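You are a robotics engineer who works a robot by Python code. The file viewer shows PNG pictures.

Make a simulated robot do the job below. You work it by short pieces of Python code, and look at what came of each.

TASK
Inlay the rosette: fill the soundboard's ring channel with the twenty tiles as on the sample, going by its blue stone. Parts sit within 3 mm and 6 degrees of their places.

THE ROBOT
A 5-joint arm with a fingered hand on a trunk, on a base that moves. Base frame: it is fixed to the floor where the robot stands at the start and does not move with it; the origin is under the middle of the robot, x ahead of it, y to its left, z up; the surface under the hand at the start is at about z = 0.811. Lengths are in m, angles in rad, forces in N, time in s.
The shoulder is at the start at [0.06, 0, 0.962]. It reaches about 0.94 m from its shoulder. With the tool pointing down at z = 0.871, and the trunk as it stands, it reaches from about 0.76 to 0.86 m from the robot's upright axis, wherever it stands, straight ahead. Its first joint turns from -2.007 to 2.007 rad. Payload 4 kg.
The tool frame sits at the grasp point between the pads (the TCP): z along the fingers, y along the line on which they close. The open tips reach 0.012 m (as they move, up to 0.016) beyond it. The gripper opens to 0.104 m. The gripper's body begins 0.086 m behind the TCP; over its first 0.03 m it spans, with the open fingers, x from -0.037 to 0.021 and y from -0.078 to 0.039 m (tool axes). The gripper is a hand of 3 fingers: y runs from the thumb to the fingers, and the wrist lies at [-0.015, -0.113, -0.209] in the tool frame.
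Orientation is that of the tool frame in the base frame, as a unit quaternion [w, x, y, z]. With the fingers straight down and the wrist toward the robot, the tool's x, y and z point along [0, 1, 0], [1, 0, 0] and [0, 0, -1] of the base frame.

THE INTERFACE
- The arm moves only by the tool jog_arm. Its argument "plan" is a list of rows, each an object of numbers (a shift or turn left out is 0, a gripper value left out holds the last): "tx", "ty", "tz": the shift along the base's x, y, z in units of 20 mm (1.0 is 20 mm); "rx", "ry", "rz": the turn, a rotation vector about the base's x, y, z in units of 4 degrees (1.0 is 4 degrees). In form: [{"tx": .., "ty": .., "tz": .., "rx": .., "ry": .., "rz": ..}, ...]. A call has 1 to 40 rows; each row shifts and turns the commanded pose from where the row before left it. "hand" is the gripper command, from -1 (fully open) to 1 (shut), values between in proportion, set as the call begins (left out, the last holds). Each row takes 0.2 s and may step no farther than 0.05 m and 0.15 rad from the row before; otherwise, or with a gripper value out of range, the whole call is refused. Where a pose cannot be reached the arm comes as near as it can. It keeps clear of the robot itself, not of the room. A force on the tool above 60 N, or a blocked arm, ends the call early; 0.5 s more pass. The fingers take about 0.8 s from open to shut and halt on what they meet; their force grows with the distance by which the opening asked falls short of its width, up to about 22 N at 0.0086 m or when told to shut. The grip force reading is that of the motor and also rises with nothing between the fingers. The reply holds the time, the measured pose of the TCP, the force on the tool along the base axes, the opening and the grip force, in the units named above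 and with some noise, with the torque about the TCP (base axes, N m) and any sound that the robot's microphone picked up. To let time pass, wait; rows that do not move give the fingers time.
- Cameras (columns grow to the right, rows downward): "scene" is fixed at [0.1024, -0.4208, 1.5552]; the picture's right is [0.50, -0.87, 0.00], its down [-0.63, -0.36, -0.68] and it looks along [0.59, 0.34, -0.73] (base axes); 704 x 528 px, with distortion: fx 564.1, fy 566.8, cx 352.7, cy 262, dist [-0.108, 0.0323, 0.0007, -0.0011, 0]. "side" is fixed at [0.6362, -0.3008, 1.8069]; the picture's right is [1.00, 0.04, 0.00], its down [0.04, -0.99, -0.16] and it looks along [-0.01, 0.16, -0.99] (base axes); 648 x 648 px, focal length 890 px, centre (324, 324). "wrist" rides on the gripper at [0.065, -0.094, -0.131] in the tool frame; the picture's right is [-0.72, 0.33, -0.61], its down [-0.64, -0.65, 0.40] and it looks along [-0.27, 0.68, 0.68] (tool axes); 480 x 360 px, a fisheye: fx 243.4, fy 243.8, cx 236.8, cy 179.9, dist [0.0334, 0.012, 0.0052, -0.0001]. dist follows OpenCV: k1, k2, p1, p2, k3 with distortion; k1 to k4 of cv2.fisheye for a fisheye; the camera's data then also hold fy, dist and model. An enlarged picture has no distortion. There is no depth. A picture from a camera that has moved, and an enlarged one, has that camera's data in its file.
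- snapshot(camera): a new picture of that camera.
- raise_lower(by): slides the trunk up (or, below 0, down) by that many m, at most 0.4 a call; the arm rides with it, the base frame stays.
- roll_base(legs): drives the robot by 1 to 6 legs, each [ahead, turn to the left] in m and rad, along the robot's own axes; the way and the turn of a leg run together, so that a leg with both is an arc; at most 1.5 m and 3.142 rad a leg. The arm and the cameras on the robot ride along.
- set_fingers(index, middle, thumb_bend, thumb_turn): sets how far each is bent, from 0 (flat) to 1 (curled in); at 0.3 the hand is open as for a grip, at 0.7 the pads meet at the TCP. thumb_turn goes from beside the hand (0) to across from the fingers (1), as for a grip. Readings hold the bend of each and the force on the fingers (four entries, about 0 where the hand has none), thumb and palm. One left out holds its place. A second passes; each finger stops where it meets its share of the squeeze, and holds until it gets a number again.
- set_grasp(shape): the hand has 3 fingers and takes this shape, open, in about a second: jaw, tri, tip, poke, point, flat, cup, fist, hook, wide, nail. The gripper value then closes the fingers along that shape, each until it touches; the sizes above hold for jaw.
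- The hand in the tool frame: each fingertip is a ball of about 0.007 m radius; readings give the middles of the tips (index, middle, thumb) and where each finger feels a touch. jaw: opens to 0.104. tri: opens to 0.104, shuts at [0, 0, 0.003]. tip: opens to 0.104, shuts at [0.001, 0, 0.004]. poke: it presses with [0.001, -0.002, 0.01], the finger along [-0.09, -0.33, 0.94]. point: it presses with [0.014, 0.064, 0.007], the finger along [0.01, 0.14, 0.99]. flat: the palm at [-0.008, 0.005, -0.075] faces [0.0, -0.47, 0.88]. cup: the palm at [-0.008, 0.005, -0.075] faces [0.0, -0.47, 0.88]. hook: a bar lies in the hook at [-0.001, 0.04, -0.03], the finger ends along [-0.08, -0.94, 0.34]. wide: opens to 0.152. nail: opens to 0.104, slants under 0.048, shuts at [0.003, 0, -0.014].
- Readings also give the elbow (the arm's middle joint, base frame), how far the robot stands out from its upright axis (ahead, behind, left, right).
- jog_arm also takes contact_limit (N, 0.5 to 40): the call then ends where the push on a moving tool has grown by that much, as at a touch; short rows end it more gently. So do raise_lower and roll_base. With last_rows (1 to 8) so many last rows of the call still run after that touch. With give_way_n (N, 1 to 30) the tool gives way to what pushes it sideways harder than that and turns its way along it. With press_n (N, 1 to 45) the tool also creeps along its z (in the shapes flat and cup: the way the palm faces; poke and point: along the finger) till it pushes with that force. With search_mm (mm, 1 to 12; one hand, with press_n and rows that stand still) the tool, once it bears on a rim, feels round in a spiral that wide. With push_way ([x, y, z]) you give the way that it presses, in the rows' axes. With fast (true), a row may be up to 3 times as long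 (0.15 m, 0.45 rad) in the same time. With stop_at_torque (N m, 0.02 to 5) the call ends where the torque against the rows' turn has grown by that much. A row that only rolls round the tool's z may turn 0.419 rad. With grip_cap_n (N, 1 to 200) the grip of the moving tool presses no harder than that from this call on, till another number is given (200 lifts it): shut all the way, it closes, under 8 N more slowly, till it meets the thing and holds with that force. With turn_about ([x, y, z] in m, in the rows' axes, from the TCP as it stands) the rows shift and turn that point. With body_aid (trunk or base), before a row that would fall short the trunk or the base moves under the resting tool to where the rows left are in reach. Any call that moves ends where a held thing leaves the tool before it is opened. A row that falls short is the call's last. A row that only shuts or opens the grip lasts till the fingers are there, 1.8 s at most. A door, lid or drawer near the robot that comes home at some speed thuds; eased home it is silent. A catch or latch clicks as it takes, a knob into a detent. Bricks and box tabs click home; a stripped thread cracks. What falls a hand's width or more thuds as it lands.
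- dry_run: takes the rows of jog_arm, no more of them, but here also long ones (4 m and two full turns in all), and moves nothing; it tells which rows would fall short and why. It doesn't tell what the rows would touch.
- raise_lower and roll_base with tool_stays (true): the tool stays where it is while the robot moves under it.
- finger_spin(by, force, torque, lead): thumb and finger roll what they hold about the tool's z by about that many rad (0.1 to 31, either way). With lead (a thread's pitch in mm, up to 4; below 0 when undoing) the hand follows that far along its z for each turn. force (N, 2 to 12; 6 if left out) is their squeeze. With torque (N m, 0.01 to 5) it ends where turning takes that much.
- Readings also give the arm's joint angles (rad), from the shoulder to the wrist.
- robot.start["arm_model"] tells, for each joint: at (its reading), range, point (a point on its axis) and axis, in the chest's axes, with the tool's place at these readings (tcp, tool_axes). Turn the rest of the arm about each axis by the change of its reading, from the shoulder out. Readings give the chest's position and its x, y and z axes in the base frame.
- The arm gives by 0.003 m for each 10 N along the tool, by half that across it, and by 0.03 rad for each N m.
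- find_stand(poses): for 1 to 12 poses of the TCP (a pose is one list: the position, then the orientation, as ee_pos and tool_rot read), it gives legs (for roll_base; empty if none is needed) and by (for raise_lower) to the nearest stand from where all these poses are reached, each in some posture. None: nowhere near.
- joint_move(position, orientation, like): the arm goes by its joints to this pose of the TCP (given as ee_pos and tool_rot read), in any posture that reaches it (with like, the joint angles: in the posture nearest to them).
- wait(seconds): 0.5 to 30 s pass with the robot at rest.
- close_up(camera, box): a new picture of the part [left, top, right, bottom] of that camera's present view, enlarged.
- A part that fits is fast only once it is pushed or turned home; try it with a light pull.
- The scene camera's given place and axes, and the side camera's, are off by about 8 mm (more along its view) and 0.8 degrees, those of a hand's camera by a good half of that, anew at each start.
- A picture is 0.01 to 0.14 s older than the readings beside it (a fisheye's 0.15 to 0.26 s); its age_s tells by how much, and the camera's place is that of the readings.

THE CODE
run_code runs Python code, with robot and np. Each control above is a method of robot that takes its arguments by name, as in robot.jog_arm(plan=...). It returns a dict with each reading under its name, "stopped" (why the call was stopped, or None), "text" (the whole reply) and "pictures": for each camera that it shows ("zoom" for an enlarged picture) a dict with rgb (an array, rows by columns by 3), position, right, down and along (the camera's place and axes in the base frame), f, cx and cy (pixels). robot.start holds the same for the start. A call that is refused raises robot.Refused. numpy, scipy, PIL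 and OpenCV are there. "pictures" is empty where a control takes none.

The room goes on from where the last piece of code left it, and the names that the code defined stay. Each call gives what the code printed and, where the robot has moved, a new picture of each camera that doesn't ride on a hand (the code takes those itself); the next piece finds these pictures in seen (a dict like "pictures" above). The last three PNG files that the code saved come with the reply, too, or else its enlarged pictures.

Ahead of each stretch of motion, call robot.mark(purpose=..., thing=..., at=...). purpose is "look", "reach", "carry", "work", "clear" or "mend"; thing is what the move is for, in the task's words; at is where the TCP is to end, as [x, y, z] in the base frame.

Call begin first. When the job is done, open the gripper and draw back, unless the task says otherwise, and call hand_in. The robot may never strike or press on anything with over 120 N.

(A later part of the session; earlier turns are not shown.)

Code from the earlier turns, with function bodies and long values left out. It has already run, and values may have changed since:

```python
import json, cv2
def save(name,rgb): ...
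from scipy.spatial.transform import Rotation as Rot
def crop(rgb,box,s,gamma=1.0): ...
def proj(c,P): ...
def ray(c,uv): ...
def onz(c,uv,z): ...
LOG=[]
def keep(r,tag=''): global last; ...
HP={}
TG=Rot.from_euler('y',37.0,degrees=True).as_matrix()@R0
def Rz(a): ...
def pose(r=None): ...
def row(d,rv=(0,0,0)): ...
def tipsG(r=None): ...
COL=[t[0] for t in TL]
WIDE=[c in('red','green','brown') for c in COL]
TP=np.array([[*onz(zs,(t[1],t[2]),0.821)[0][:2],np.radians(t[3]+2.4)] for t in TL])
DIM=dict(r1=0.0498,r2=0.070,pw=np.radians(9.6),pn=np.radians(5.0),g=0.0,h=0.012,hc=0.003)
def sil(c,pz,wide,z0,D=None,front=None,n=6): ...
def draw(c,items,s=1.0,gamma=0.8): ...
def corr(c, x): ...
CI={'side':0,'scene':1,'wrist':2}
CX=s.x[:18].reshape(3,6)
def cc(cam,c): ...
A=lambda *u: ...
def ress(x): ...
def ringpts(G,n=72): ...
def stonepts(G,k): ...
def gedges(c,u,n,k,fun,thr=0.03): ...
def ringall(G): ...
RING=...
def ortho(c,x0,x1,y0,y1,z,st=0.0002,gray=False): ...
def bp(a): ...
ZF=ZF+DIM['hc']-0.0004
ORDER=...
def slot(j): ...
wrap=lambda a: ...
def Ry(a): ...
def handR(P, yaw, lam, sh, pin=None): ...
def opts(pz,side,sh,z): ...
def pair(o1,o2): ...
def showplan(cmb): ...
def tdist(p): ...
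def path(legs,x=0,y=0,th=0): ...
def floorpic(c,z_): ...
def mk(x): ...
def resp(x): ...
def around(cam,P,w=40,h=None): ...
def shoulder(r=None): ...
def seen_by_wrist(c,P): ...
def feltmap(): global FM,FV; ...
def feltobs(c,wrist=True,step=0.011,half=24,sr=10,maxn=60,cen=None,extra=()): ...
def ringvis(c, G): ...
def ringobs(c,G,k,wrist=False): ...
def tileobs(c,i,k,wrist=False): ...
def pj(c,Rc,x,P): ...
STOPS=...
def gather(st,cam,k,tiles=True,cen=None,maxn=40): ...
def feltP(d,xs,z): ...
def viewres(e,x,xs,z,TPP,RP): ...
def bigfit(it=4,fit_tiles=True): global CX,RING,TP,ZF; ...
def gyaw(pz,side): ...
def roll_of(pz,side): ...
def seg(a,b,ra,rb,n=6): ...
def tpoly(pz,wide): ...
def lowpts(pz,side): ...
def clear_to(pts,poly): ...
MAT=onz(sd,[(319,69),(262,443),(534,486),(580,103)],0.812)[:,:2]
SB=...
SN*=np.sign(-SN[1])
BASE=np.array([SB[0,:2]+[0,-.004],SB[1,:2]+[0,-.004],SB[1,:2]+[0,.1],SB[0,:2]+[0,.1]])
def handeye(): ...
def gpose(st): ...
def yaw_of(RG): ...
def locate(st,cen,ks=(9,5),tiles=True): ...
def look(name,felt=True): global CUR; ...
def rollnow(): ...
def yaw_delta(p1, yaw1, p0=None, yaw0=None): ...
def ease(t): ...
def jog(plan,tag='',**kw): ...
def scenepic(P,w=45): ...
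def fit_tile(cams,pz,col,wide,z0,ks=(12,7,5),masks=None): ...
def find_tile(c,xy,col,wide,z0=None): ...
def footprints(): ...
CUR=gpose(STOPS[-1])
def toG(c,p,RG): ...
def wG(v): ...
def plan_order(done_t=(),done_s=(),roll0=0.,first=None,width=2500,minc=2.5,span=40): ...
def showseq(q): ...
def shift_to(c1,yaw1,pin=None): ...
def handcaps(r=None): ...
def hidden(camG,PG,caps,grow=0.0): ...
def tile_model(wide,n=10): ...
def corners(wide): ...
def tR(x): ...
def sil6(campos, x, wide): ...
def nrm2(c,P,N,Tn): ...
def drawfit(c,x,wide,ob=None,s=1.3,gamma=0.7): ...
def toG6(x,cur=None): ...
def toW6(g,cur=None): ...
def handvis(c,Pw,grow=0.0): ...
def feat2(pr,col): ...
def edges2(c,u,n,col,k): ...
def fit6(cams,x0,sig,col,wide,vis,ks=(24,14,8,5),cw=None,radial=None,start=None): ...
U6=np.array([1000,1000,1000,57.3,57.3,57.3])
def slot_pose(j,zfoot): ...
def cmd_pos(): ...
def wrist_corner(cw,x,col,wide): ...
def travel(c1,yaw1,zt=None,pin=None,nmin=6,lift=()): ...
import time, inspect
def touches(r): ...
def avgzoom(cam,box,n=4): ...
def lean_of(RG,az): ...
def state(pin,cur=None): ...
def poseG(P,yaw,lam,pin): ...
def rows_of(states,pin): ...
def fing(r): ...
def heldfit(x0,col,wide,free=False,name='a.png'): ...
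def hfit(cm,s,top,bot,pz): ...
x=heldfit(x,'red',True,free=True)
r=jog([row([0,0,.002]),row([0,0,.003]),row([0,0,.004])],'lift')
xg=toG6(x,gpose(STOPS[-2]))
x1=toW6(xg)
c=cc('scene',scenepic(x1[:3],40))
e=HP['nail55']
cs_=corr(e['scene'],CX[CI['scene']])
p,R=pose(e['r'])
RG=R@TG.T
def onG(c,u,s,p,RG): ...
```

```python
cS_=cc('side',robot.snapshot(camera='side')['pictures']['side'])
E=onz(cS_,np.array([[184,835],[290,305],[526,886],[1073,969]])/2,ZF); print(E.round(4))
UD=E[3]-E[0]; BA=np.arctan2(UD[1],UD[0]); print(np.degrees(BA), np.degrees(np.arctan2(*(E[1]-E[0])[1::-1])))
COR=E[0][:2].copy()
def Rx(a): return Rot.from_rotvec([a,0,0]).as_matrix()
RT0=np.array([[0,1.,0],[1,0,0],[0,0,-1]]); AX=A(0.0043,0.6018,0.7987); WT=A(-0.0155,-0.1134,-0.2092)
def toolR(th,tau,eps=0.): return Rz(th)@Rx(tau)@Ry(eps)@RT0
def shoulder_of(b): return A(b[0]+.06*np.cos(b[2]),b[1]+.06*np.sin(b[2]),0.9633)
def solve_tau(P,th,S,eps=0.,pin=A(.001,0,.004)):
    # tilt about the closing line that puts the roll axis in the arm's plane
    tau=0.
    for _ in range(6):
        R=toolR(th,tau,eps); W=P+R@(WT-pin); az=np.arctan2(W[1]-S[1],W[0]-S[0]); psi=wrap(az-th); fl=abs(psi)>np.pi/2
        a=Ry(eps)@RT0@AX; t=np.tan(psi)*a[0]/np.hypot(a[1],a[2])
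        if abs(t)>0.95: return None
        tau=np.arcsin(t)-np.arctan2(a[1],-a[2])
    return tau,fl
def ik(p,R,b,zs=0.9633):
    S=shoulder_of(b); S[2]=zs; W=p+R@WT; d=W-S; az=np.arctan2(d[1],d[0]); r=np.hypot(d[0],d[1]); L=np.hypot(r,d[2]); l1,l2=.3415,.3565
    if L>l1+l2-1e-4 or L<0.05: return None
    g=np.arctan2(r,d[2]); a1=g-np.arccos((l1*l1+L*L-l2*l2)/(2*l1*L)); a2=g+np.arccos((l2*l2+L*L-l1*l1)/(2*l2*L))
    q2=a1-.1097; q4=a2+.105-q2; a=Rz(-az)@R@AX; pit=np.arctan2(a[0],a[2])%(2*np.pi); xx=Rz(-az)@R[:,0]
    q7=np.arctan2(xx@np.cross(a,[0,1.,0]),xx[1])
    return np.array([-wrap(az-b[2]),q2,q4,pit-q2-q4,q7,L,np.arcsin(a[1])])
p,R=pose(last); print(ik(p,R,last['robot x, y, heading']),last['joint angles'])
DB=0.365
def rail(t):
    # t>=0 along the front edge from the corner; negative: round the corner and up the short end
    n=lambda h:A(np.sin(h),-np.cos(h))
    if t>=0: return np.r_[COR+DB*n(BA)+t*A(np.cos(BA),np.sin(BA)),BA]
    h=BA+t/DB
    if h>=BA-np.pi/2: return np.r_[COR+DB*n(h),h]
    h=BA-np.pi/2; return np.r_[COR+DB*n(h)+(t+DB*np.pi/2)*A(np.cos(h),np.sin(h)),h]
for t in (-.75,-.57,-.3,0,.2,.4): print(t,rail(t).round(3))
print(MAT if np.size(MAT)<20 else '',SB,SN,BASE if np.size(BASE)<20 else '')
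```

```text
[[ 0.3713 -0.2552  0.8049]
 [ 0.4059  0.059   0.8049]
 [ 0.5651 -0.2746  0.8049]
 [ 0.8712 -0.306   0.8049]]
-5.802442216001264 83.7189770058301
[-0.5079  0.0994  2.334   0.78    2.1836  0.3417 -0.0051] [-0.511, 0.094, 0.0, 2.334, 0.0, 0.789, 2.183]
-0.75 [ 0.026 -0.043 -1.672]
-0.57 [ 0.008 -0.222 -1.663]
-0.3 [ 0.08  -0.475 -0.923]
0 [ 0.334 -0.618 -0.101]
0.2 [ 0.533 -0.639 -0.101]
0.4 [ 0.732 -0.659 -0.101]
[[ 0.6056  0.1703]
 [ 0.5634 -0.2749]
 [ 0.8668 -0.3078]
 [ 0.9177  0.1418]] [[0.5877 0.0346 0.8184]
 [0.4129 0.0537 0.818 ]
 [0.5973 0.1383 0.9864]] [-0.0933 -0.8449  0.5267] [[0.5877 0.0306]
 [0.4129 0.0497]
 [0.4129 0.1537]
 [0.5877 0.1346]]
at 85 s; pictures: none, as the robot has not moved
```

```python
TP[3]=[0.471,-0.2467,np.radians(-115.7)]
TS=np.round(np.arange(-0.70,0.46,0.03),3); BS=np.array([rail(t) for t in TS])
def option(P,th,b,tmax=30):
    o=solve_tau(P,th,shoulder_of(b))
    if o is None or abs(o[0])>np.radians(tmax): return None
    R=toolR(th,o[0]); 
    for dz in (0,0.04):
        q=ik(P-R@A(.001,0,.004)+[0,0,dz],R,b)
        if q is None or abs(q[0])>1.92 or q[1]<-0.29 or q[2]>2.54 or abs(q[3])>1.98 or abs(q[4])>2.97 or q[5]>0.68: return None
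    return np.degrees(o[0]),o[1]
def table(poses,z):
    T=np.full((len(poses),2,len(BS)),np.nan); F=np.zeros(T.shape,bool)
    for i,pz in enumerate(poses):
        for s in (0,1):
            for k,b in enumerate(BS):
                o=option(A(pz[0],pz[1],z),pz[2]+s*np.pi,b)
                if o: T[i,s,k],F[i,s,k]=o
    return T,F
TAUP,FLP=table(TP,ZF+.007); TAUS,FLS=table([slot(j) for j in range(20)],RING['z']+.007)
def rng_(T,F):
    o=[]
    for fl in (False,True):
        m=~np.isnan(T)&(F==fl)
        if m.any(): k=np.where(m)[0]; o.append('%s t%.2f..%.2f tau%.0f..%.0f'%('FLIP' if fl else 'norm',TS[k[0]],TS[k[-1]],T[k[0]],T[k[-1]]))
    return o
for i in range(20): print('tile',i,COL[i],round(np.degrees(wrap(TP[i][2]))),[rng_(TAUP[i,s],FLP[i,s]) for s in (0,1)])
for j in range(20): print('slot',j,ORDER[j],round(np.degrees(wrap(slot(j)[2]))),[rng_(TAUS[j,s],FLS[j,s]) for s in (0,1)])
def pdist(pt,poly):
    a=poly; b=np.roll(poly,-1,0); t=np.clip(((pt-a)*(b-a)).sum(1)/((b-a)**2).sum(1),0,1); return np.linalg.norm(a+t[:,None]*(b-a)-pt,axis=1).min()
def polyof(i): return (corners(WIDE[i])@Rz(TP[i][2]).T)[:,:2]+TP[i][:2]
for i in range(20):
    u=A(np.cos(TP[i][2]),np.sin(TP[i][2]))
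    d=[(round((min(pdist(TP[i][:2]+s*u*.0205,polyof(k)) for s in(1,-1))-.0075)*1000,1),k) for k in range(20) if k!=i]
    print(i,[t for t in sorted(d) if t[0]<4])
```

```text
tile 0 red 90 [['norm t-0.25..0.23 tau-23..10'], []]
tile 1 red -175 [['FLIP t-0.67..-0.67 tau7..7'], ['norm t-0.70..-0.40 tau-0..29']]
tile 2 red 89 [['norm t-0.22..0.26 tau-29..11'], ['FLIP t-0.07..0.20 tau-15..11']]
tile 3 red -116 [['FLIP t-0.34..0.08 tau-30..27'], ['norm t-0.37..-0.04 tau-28..4']]
tile 4 green -4 [['norm t-0.70..-0.70 tau13..13'], []]
tile 5 green -105 [[], ['norm t-0.34..0.29 tau-22..24']]
tile 6 green 80 [['norm t-0.34..0.23 tau-29..19'], ['FLIP t-0.19..0.11 tau-15..14']]
tile 7 green 4 [['norm t-0.70..-0.28 tau-6..30'], []]
tile 8 brown 82 [['norm t-0.31..0.32 tau-30..16'], []]
tile 9 brown 92 [['norm t-0.13..0.29 tau-28..7'], ['FLIP t-0.01..0.26 tau-17..9']]
tile 10 brown 0 [['norm t-0.70..-0.37 tau-3..30'], ['FLIP t-0.64..-0.61 tau7..10']]
tile 11 brown -43 [[], ['norm t0.08..0.08 tau-25..-25']]
tile 12 yellow -59 [[], ['norm t0.08..0.26 tau-30..-15']]
tile 13 yellow 108 [['norm t-0.04..0.23 tau-29..-4'], ['FLIP t0.02..0.17 tau-25..-7']]
tile 14 yellow -87 [['FLIP t-0.16..0.11 tau-29..6'], ['norm t-0.22..0.17 tau-29..7']]
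tile 15 yellow 107 [['norm t-0.01..0.23 tau-26..-5'], ['FLIP t0.05..0.17 tau-27..-9']]
tile 16 black -67 [[], ['norm t-0.07..0.17 tau-28..-9']]
tile 17 black 65 [['norm t-0.37..0.20 tau-16..29'], []]
tile 18 black 68 [['norm t-0.40..0.26 tau-24..28'], []]
tile 19 black 36 [['norm t-0.70..-0.01 tau-24..29'], []]
slot 0 red 70 [['norm t-0.25..0.44 tau-29..20'], []]
slot 1 black 55 [['norm t-0.43..0.38 tau-28..28'], []]
slot 2 green 39 [['norm t-0.64..0.26 tau-28..29'], []]
slot 3 yellow 23 [['norm t-0.70..0.11 tau-18..29'], []]
slot 4 brown 8 [['norm t-0.70..-0.07 tau-7..30'], []]
slot 5 | -15 [['norm t-0.70..-0.40 tau8..28'], []]
slot 6 yellow -31 [['norm t-0.70..-0.58 tau20..30'], []]
slot 7 brown -51 [['FLIP t0.44..0.44 tau-29..-29'], ['norm t0.38..0.44 tau-29..-24']]
slot 8 red -71 [['FLIP t0.29..0.41 tau-25..-9'], ['norm t0.23..0.44 tau-27..-7']]
slot 9 green -87 [['FLIP t0.14..0.41 tau-27..6'], ['norm t0.08..0.44 tau-29..5']]
slot 10 black -110 [['FLIP t-0.01..0.38 tau-16..29'], ['norm t-0.19..0.44 tau-30..25']]
slot 11 | -130 [['FLIP t0.02..0.20 tau6..28'], ['norm t-0.43..0.29 tau-28..27']]
slot 12 green -145 [[], ['norm t-0.64..0.17 tau-29..30']]
slot 13 red -161 [[], ['norm t-0.70..-0.01 tau-18..29']]
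slot 14 black -177 [[], ['norm t-0.70..-0.22 tau-5..28']]
slot 15 brown 165 [[], ['norm t-0.70..-0.46 tau10..28']]
slot 16 yellow 149 [[], ['norm t-0.70..-0.67 tau25..27']]
slot 17 | 133 [['norm t0.38..0.41 tau-29..-26'], []]
slot 18 black 118 [['norm t0.26..0.44 tau-27..-12'], []]
slot 19 green 98 [['norm t0.08..0.44 tau-28..1'], []]
0 []
1 [(np.float64(3.3), 6)]
2 [(np.float64(-1.1), 13)]
3 []
4 [(np.float64(-0.5), 12)]
5 []
6 []
7 [(np.float64(3.0), 13)]
8 [(np.float64(3.8), 4)]
9 [(np.float64(0.8), 7), (np.float64(2.3), 19)]
10 []
11 []
12 []
13 [(np.float64(0.4), 2)]
14 [(np.float64(0.8), 10)]
15 []
16 []
17 []
18 []
19 []
at 85 s; pictures: none, as the robot has not moved
```

```python
PT=A(.001,0,.004)
def SHnow(r=None):
    r=r or last; return np.array(r['chest position'])+0.06*np.array(r['chest axes'][0])
def tstate(p,R,S):
    W=p+R@WT; az=np.arctan2(W[1]-S[1],W[0]-S[0]); RG=R@TG.T; lam=lean_of(RG,az)
    return p+R@PT,yaw_of(Ry(lam)@Rz(-az)@RG),lam
def tpose(P,roll,lam,S):
    az=np.arctan2(P[1]-S[1],P[0]-S[0])
    for _ in range(12):
        R=Rz(az)@Ry(-lam)@Rz(roll)@TG; W=P+R@(WT-PT); az=az+0.7*wrap(np.arctan2(W[1]-S[1],W[0]-S[0])-az)
    R=Rz(az)@Ry(-lam)@Rz(roll)@TG; return P-R@PT,R
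def goal(P,th,S,eps=0.):
    tau,fl=solve_tau(P,th,S,eps); R=toolR(th,tau,eps); return tstate(P-R@PT,R,S),tau
def curT(): return CUR[0],CUR[1]@TG
def trows(states,S):
    Q=[tpose(*s,S) for s in states]
    return [row(b[0]-a[0],Rot.from_matrix(b[1]@a[1].T).as_rotvec()) for a,b in zip(Q[:-1],Q[1:])],Q[-1][0]
def glide(s0,s1,S,zt=None,lift=(),nmin=5,vmax=0.04):
    # eased move in position, roll and lean; rises first by the rows in lift, cruises at height zt
    sts=[s0]; P0=s0[0].copy()
    for dz in lift: P0=P0+[0,0,dz]; sts.append((P0,s0[1],s0[2]))
    d=np.linalg.norm((s1[0]-P0)[:2]); N=int(max(nmin,np.ceil(d/vmax/0.72)))
    while True:
        k=np.arange(N+1); s=ease(k/N); C=P0+(s1[0]-P0)*s[:,None]
        if zt is not None:
            a=np.clip(k/3.,0,1); b=np.clip((N-k)/3.,0,1); sm=lambda t:t*t*(3-2*t)
            C[:,2]=zt+(P0[2]-zt)*((1-a)**2 if len(lift) else 1-sm(a))+(s1[0][2]-zt)*(1-sm(b))
        plan,pe=trows(sts+[(C[i],s0[1]+(s1[1]-s0[1])*s[i],s0[2]+(s1[2]-s0[2])*s[i]) for i in range(1,N+1)],S)
        if max(np.linalg.norm([w['rx'],w['ry'],w['rz']]) for w in plan)*np.radians(4)<0.145 and max(np.linalg.norm([w['tx'],w['ty'],w['tz']]) for w in plan)<2.4: return plan,pe
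        N+=1
S=SHnow(); print(S)
s0=tstate(*curT(),S); sG,tau=goal(A(*TP[0][:2],ZF+.007),TP[0][2],S); print(s0,sG,np.degrees(tau))
s1=(A(0.456,-0.055,ZF+0.06),sG[1],sG[2])
plan,pe=glide(s0,s1,S,zt=ZF+0.06,lift=(0.008,))
print(len(plan),robot.dry_run(plan=plan)['text'])
```

```text
[ 0.5682 -0.5954  0.9633]
(array([ 0.4659, -0.2644,  0.812 ]), np.float64(-2.1836764042724255), -0.07643661395557136) (array([ 0.4476, -0.0012,  0.8119]), np.float64(-0.20540765345950895), 0.6554261593155297) 6.944736607290886
22 every row is in reach
fingertips at the last pose, as now bent (base frame): [[0.453, -0.058, 0.871], [0.475, -0.062, 0.924], [0.426, -0.057, 0.876]]
at 85 s; pictures: scene, side
```

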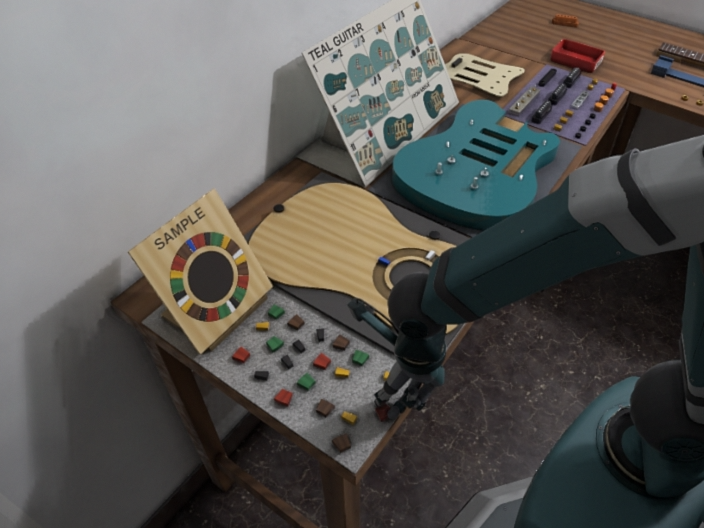

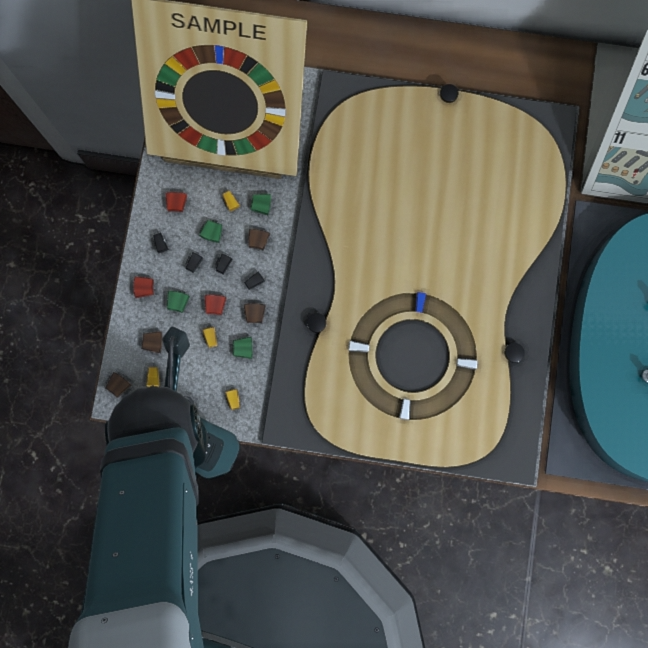

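```python
sH=(sG[0]+[0,0,.018],sG[1],sG[2])
robot.mark(purpose='reach',thing='red tile',at=tpose(*sG,S)[0].tolist())
r=jog(plan,'travel')
r=keep(robot.set_grasp(shape='tip'),'tip'); print(r['fingertips'])
plan,pe=glide(s1,sH,S,nmin=6)
r=jog(plan,'hover',hand=0.45); print(r['text'])
time.sleep(.25)
w=robot.snapshot(camera='wrist')['pictures']['wrist']; save('a.png',crop(w['rgb'],[0,0,480,360],3,0.7))
z=scenepic(sH[0],45); save('b.png',crop(z['rgb'],[0,0,704,525],1.3,0.6))
```

```text
travel t 86.2 F [-0.2, 0.0, 0.5] ff [0.0, 0.0, 0.1, 0.0, 0.0, 0.0] roll 2.183 ['stopped in row 3: the held thing left the tool; the commanded pose is now the measured one']
[[0.0033, 0.0216, 0.0062], [-0.0084, -0.0046, -0.0475], [0.0024, -0.0582, 0.0024]]
hover t 89.9 F [-8.5, 2.7, 25.1] ff [25.7, 0.2, 0.0, 0.0, 0.1, 0.0] roll 2.18 ['touch: [[0.0045, 0.0108, 0.0078], -, -]', 'stopped in row 6: the force on the tool passed its limit at 61 N (the readings are from after the stop); the commanded pose is now the measured one']
clock: 89.9
ee_pos: [0.4575, -0.2156, 0.8162]
tool_rot: [-0.233, 0.792, 0.531, -0.189]
wrist_force: [-8.5, 2.7, 25.1]
wrist_torque: [0.1, -0.05, 0.04]
grip_width: 0.022
finger_force: 0.1
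shape: tip
bend: [0.71, 0.93, 0.62, 1.0]
finger forces: [25.7, 0.2, 0.0, 0.0, 0.1, 0.0]
fingertips: [[0.0028, 0.0092, 0.001], [-0.0095, -0.0041, -0.0469], [-0.0009, -0.0186, 0.0039]]
touch: [[0.0045, 0.0108, 0.0078], -, -]
joint angles: [-0.506, 0.215, 0.0, 2.173, 0.0, 0.819, 2.18]
elbow: [0.5451, -0.4903, 1.2822]
joints allow a turn about the tool's z of: [0.0, 0.0]
trunk travel left (down, up): [-0.475, 0.515]
robot x, y, heading: [0.5525, -0.6538, 1.302]
stands out: [0.489, 0.286, 0.326, 0.326]
chest position: [0.5521, -0.654, 0.9621]
chest axes: [[0.2693, 0.9631, 0.0014], [-0.9631, 0.2693, -0.0004], [-0.0008, -0.0012, 1.0]]
stops so far: 2, the hardest at 61 N
stopped in row 6: the force on the tool passed its limit at 61 N (the readings are from after the stop); the commanded pose is now the measured one
at 90 s; hardest force stop 61 N; pictures: scene, side, a.png, b.png
```

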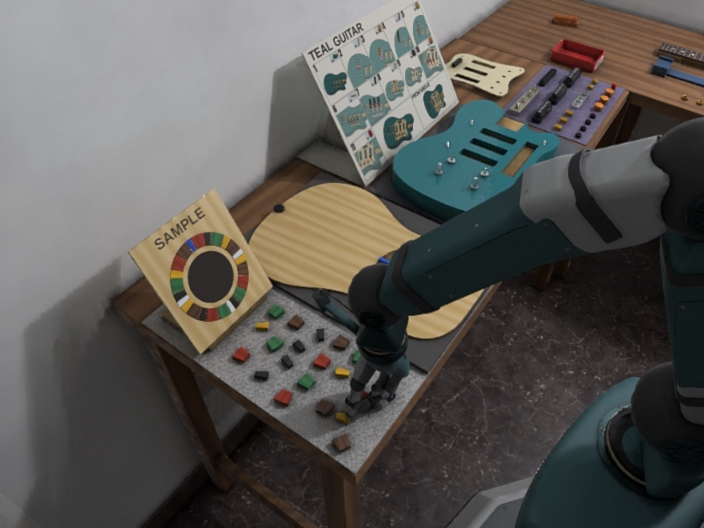

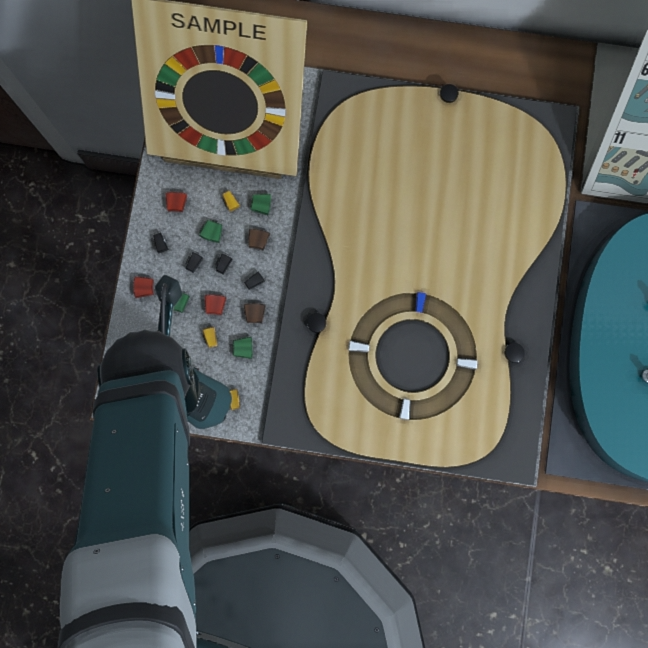

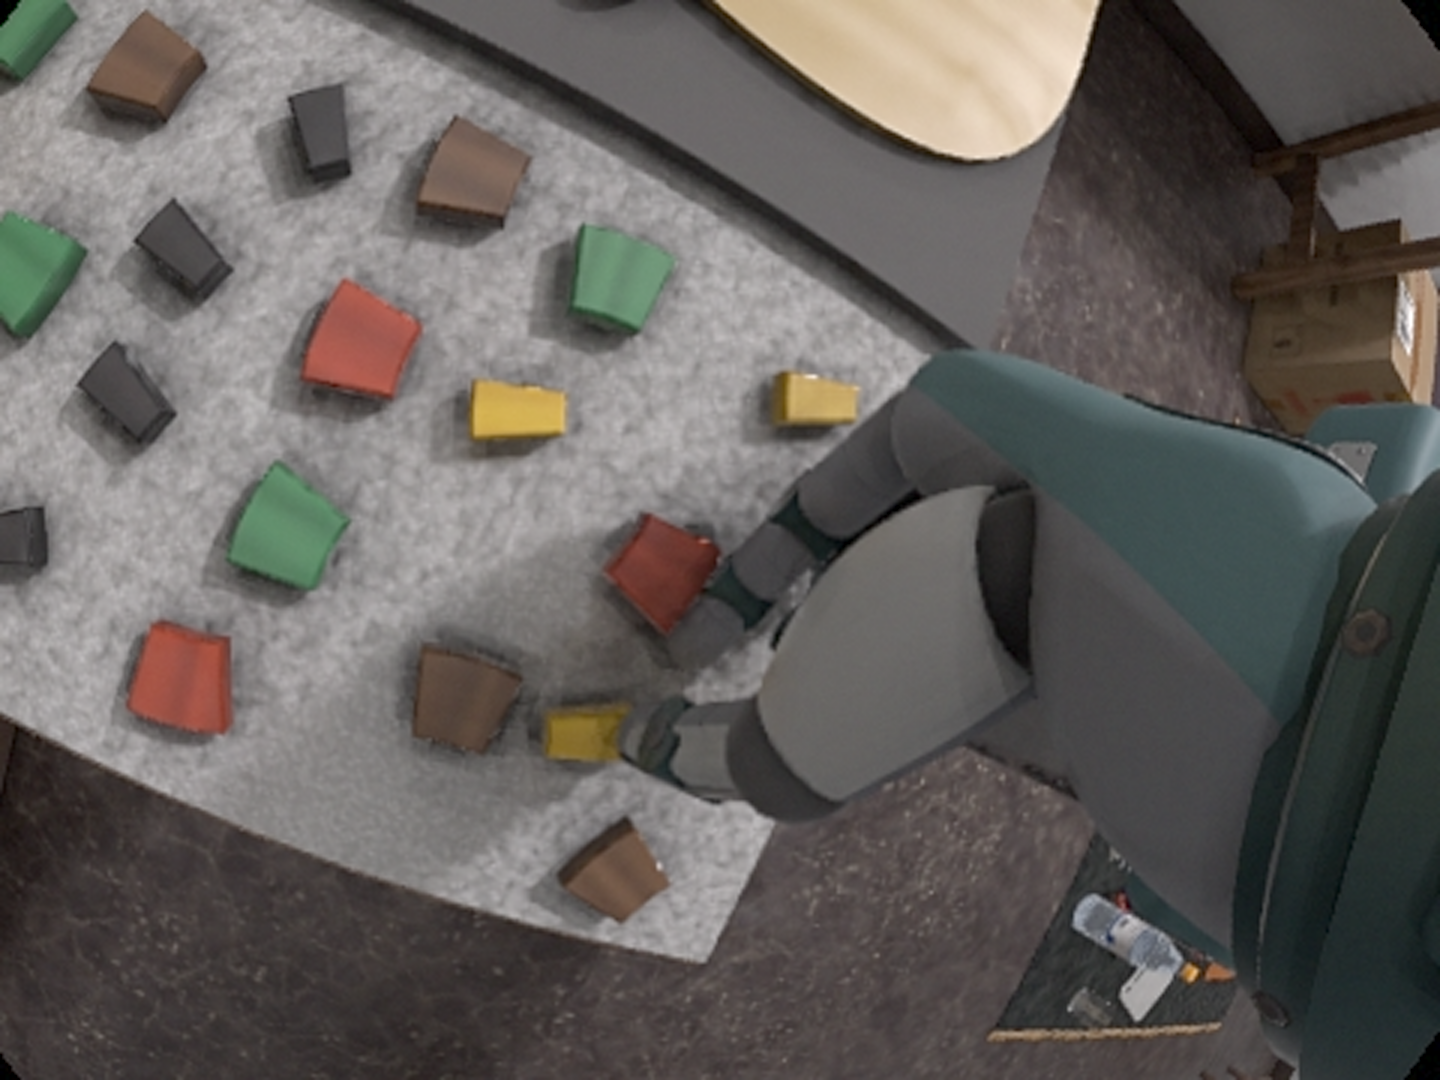

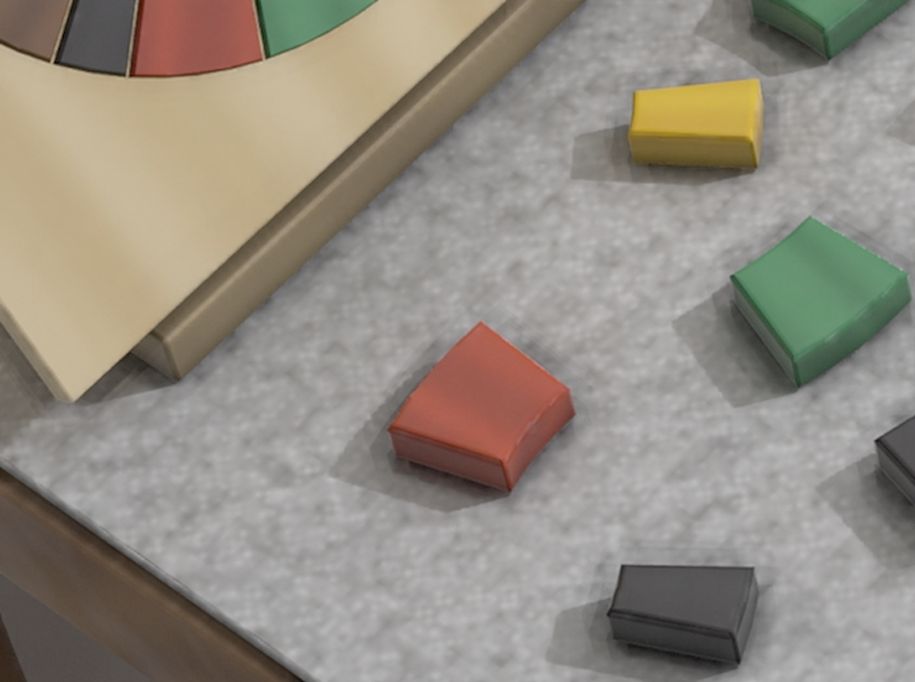

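```python
class Stopped(Exception): pass
def go(plan,tag='',ok=False,**kw):
    r=keep(robot.jog_arm(plan=plan,**kw),tag)
    short=[l for l in r['text'].split('\n') if 'short' in l or 'reach' in l or 'sound' in l or 'heard' in l]
    print(tag,'t',r['clock'],'rows',len(plan),'F',r['wrist_force'],'ff',[r['finger forces'][k] for k in(0,1,4)],'w',r['grip_width'],short or '',r['stopped'] or '')
    if r['stopped'] and not ok: raise Stopped(r['stopped'])
    return r
S=SHnow(); S[2]=0.9633
s0=tstate(*pose(last),S); print(s0)
sH=(sG[0]+[0,0,.018],sG[1],sG[2])
plan,pe=glide(s0,sH,S,zt=ZF+0.055,lift=(0.008,0.014))
t=robot.dry_run(plan=plan)['text']; print(len(plan),t)
assert t.startswith('every row')
robot.mark(purpose='mend',thing='red tile',at=pe.tolist())
r=go(plan,'hover',hand=0.45); print(r['text'])
time.sleep(.25)
w=robot.snapshot(camera='wrist')['pictures']['wrist']; save('a.png',crop(w['rgb'],[0,0,480,360],3,0.7))
z=scenepic(sH[0],45); save('b.png',crop(z['rgb'],[0,0,704,525],1.3,0.6))
```

```text
(array([ 0.4557, -0.214 ,  0.8129]), np.float64(-2.1762128324223555), -0.0643978595397042)
23 every row is in reach
fingertips at the last pose, as now bent (base frame): [[0.448, 0.006, 0.826], [0.465, -0.007, 0.872], [0.45, -0.022, 0.824]]
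hover t 95.6 rows 23 F [0.0, 0.5, -0.1] ff [0.0, 0.0, 0.0] w 0.0313  
clock: 95.6
ee_pos: [0.4501, -0.003, 0.8273]
tool_rot: [-0.064, 0.003, 0.998, 0.002]
wrist_force: [0.0, 0.5, -0.1]
wrist_torque: [0.03, -0.01, -0.01]
grip_width: 0.0313
finger_force: 0.0
shape: tip
bend: [0.58, 0.93, 0.58, 1.0]
finger forces: [0.0, 0.0, 0.0, 0.0, 0.0, 0.0]
fingertips: [[-0.0001, 0.0219, 0.0039], [-0.0094, -0.003, -0.0469], [-0.0005, -0.0219, 0.0032]]
joint angles: [-0.435, 0.499, 0.0, 1.803, 0.0, 0.178, 0.211]
elbow: [0.54, -0.4026, 1.2402]
joints allow a turn about the tool's z of: [0.0, 0.0]
trunk travel left (down, up): [-0.475, 0.515]
robot x, y, heading: [0.5525, -0.6538, 1.302]
stands out: [0.647, 0.286, 0.326, 0.326]
chest position: [0.553, -0.6528, 0.9626]
chest axes: [[0.2694, 0.963, 0.0], [-0.963, 0.2694, -0.0002], [-0.0002, 0.0001, 1.0]]
stops so far: 2, the hardest at 61 N
at 96 s; pictures: scene, side, a.png, b.png
```

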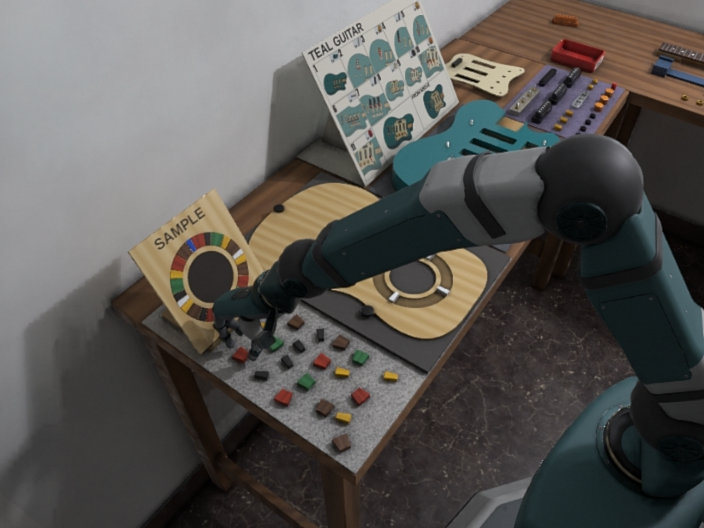

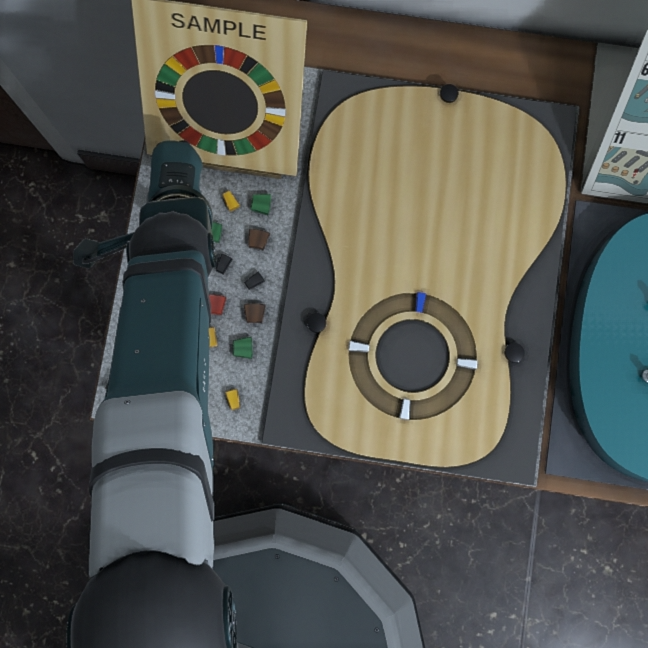

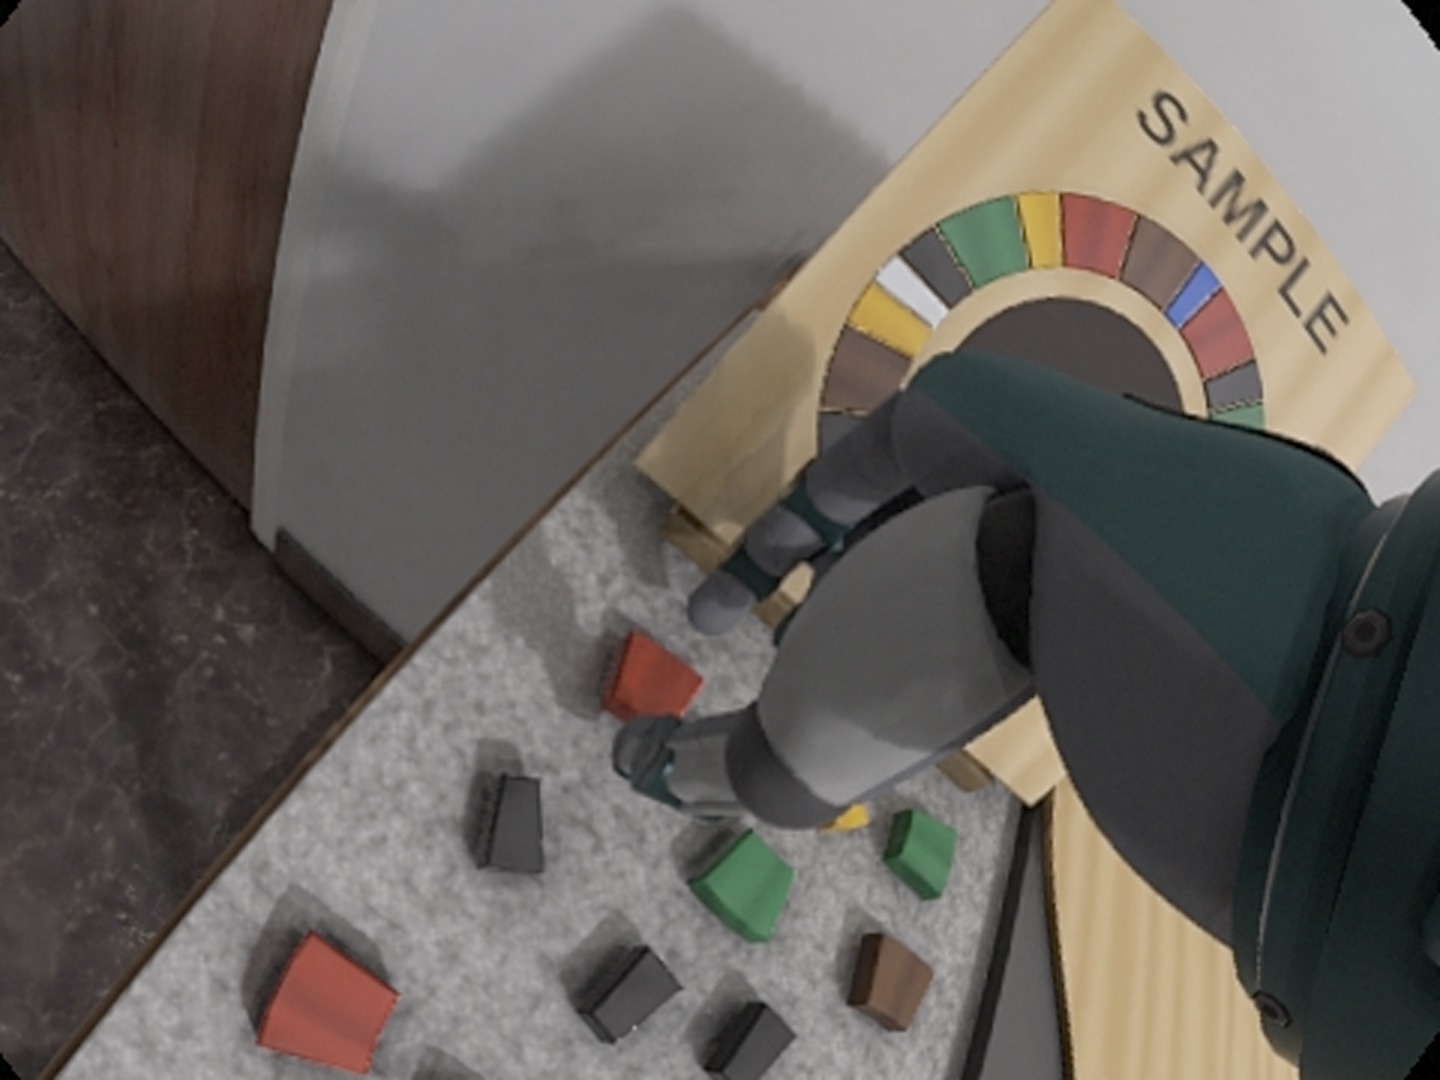

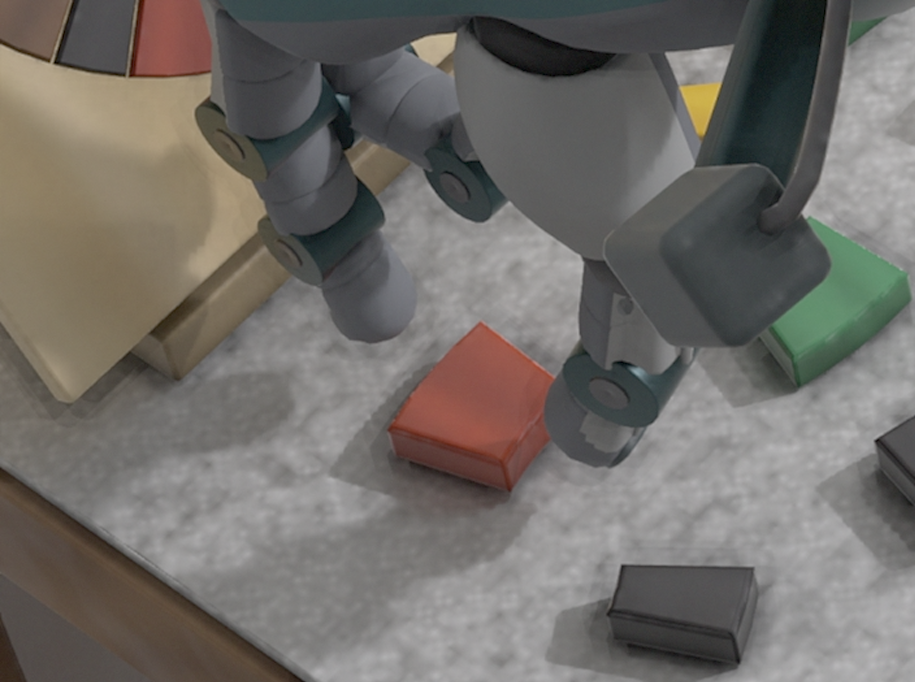

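```python
HP2=np.array([(600,745),(618,700),(660,660),(678,595),(715,555),(785,470),(885,382),(938,338),(1000,345),(1150,388),(1300,432),(1380,490),(1440,450),(1440,1080),(1252,1080),(1218,958),(1072,868),(1015,725),(855,818),(790,842),(695,835),(635,808),(603,775)])/3
HMASK=np.zeros((360,480),np.uint8); cv2.fillPoly(HMASK,[np.round(HP2).astype(np.int32)],1)
BOXES=[[160,160,290,290],[50,200,210,359],[190,240,330,359],[110,50,280,220]]
# tiles 3 and 14 anew, from the scene camera
for i,xy in ((3,(0.472,-0.205)),(14,(0.4375,-0.2066))):
    c=cc('scene',scenepic(A(*xy,ZF+.004),30))
    pz,n1,n2=find_tile(c,xy,COL[i],WIDE[i]); print(i,pz.round(4),np.degrees(pz[2]),n1,n2); TP[i]=pz
    save('a.png' if i==3 else 'b.png',draw(c,[(sil(c,pz,WIDE[i],ZF)[0],(0,255,255))]))
st=look('hover0'); print([(len(e['tiles']),0 if not e['felt'] else len(e['felt'][1])) for e in st['obs']])
P_,ro,la=tstate(*curT(),S); print('err',((P_-sG[0])*1000).round(2),np.degrees([ro-sG[1],la-sG[2]]).round(2))
cw=corr(st['views'][0],CX[2]+st['dx']); p,R=curT()
tips=p+np.array(last['fingertips'])@R.T
save('c.png',draw(cw,[(sil(cw,TP[0],True,ZF)[0],(0,255,255)),(tips,(255,0,255))],2,0.6))
```

```text
3 [ 0.4805 -0.2015  4.4147] 252.94174174386893 13 13
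14 [ 0.4334 -0.1997  2.027 ] 116.13725743204535 13 14
hover0 fit (251, 0.42) dx [-0.   1.6 -0.5  0.7 -2.6  0.2] reading-located [ 1.  -2.2 -1.3] tilt [  5.63 -34.74]
[(1, 12), (2, 21), (4, 18), (0, 6)]
err [-0.07  0.44 12.79] [-0.37  0.34]
at 96 s; pictures: a.png, b.png, c.png
```

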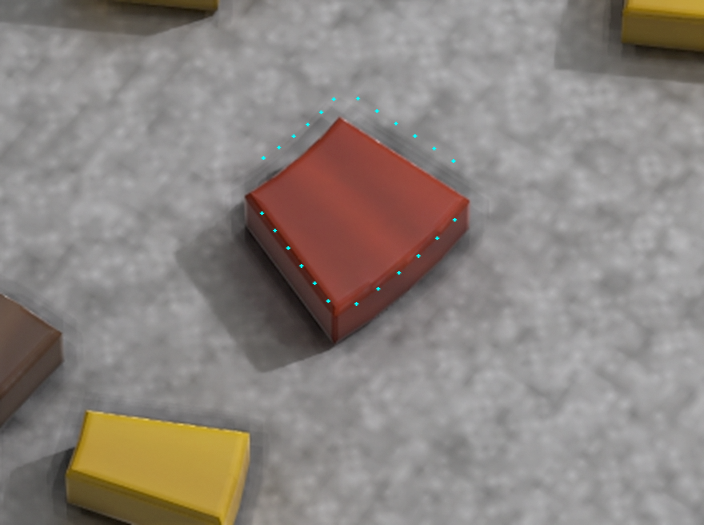

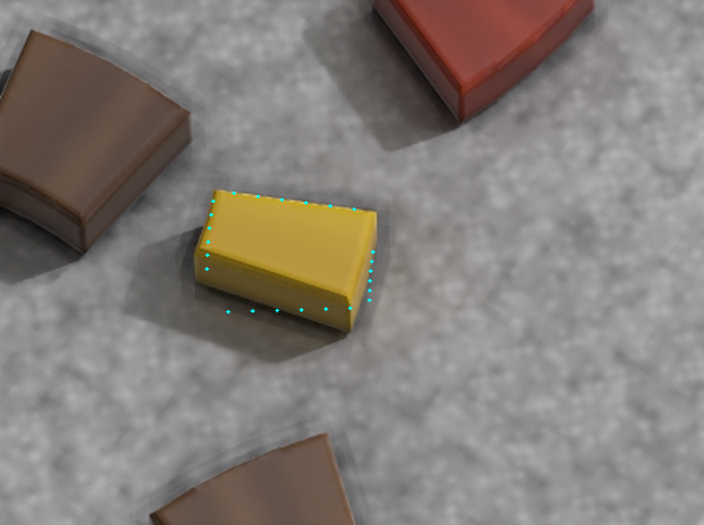

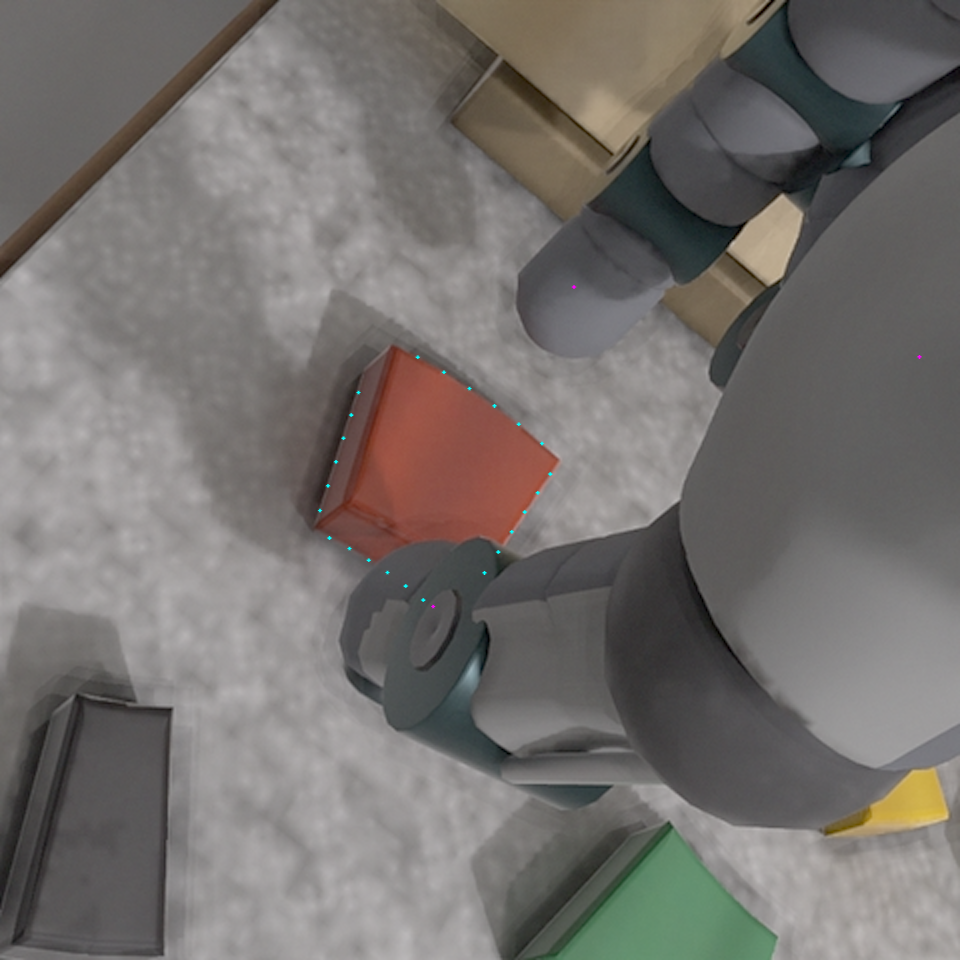

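```python
allvis=lambda c,P:np.ones(len(P),bool)
def refind(i,c,vis=allvis,rad=0.014,yaws=None):
    o=[]
    for a in (np.radians(np.arange(0,360,30)) if yaws is None else yaws):
        x_,ob=fit6([c],[*TP[i][:2],ZF+DIM['h'],a,0,0],np.array([.01,.01,.00005,.6,.001,.001]),COL[i],WIDE[i],vis,ks=(70,45,24,12,6)); o.append((fit6.info['inl'],x_,ob,fit6.info['n']))
    n_,x_,ob,m_=max(o,key=lambda t:t[0]); print('tile',i,x_[:2].round(4),np.degrees(wrap(x_[3])).round(1),n_,m_,'moved',((x_[:2]-TP[i][:2])*1000).round(1)); return x_,ob
for i,nm in ((3,'a.png'),(14,'b.png')):
    c=cc('scene',scenepic(A(*TP[i][:2],ZF+.004),30)); x_,ob=refind(i,c); TP[i]=[x_[0],x_[1],wrap(x_[3])]; save(nm,drawfit(c,x_,WIDE[i],ob,s=0.8))
robot.mark(purpose='reach',thing='red tile',at=tpose(*sG,S)[0].tolist())
r=go([row([0,-.0002,-.005]),row([0,-.0002,-.004]),row([0,0,-.002]),row([0,0,-.0015]),row([0,0,-.001]),row([0,0,-.001]),row([0,0,-.001])],'down',ok=True,contact_limit=2.0)
print(r['fingertips'],touches(r))
st=look('down0'); P_,ro,la=tstate(*curT(),S); print('err',((P_-sG[0])*1000).round(2),np.degrees([ro-sG[1],la-sG[2]]).round(2))
cw=corr(st['views'][0],CX[2]+st['dx']); p,R=curT(); tips=p+np.array(last['fingertips'])@R.T
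save('c.png',draw(cw,[(sil(cw,TP[0],True,ZF)[0],(0,255,255)),(tips,(255,0,255))],2,0.6))
```

```text
tile 3 [ 0.4767 -0.2031] -107.0 42 46 moved [-3.7 -1.6]
tile 14 [ 0.4332 -0.1992] -74.5 36 46 moved [-0.2  0.5]
down t 97.4 rows 7 F [-0.8, -0.4, -0.3] ff [1.6, 0.1, 1.4] w 0.028  stopped in row 7: the force on the tool changed by as much as was asked; the commanded pose now lies on the row's line, as far along as the tool got
[[0.0012, 0.015, 0.004], [-0.0087, -0.0035, -0.0499], [0.0004, -0.0183, 0.0026]] [[0.0011, 0.0102, 0.0037], None, [0.0, -0.0124, 0.0034]]
down0 fit (229, 0.48) dx [ 0.   0.6  1.1  1.2 -2.9  0.5] reading-located [ 2.5 -2.   0.6] tilt [  5.67 -34.73]
err [-0.82 -0.82  0.24] [-0.45  0.34]
at 97 s; pictures: scene, side, a.png, b.png, c.png
```

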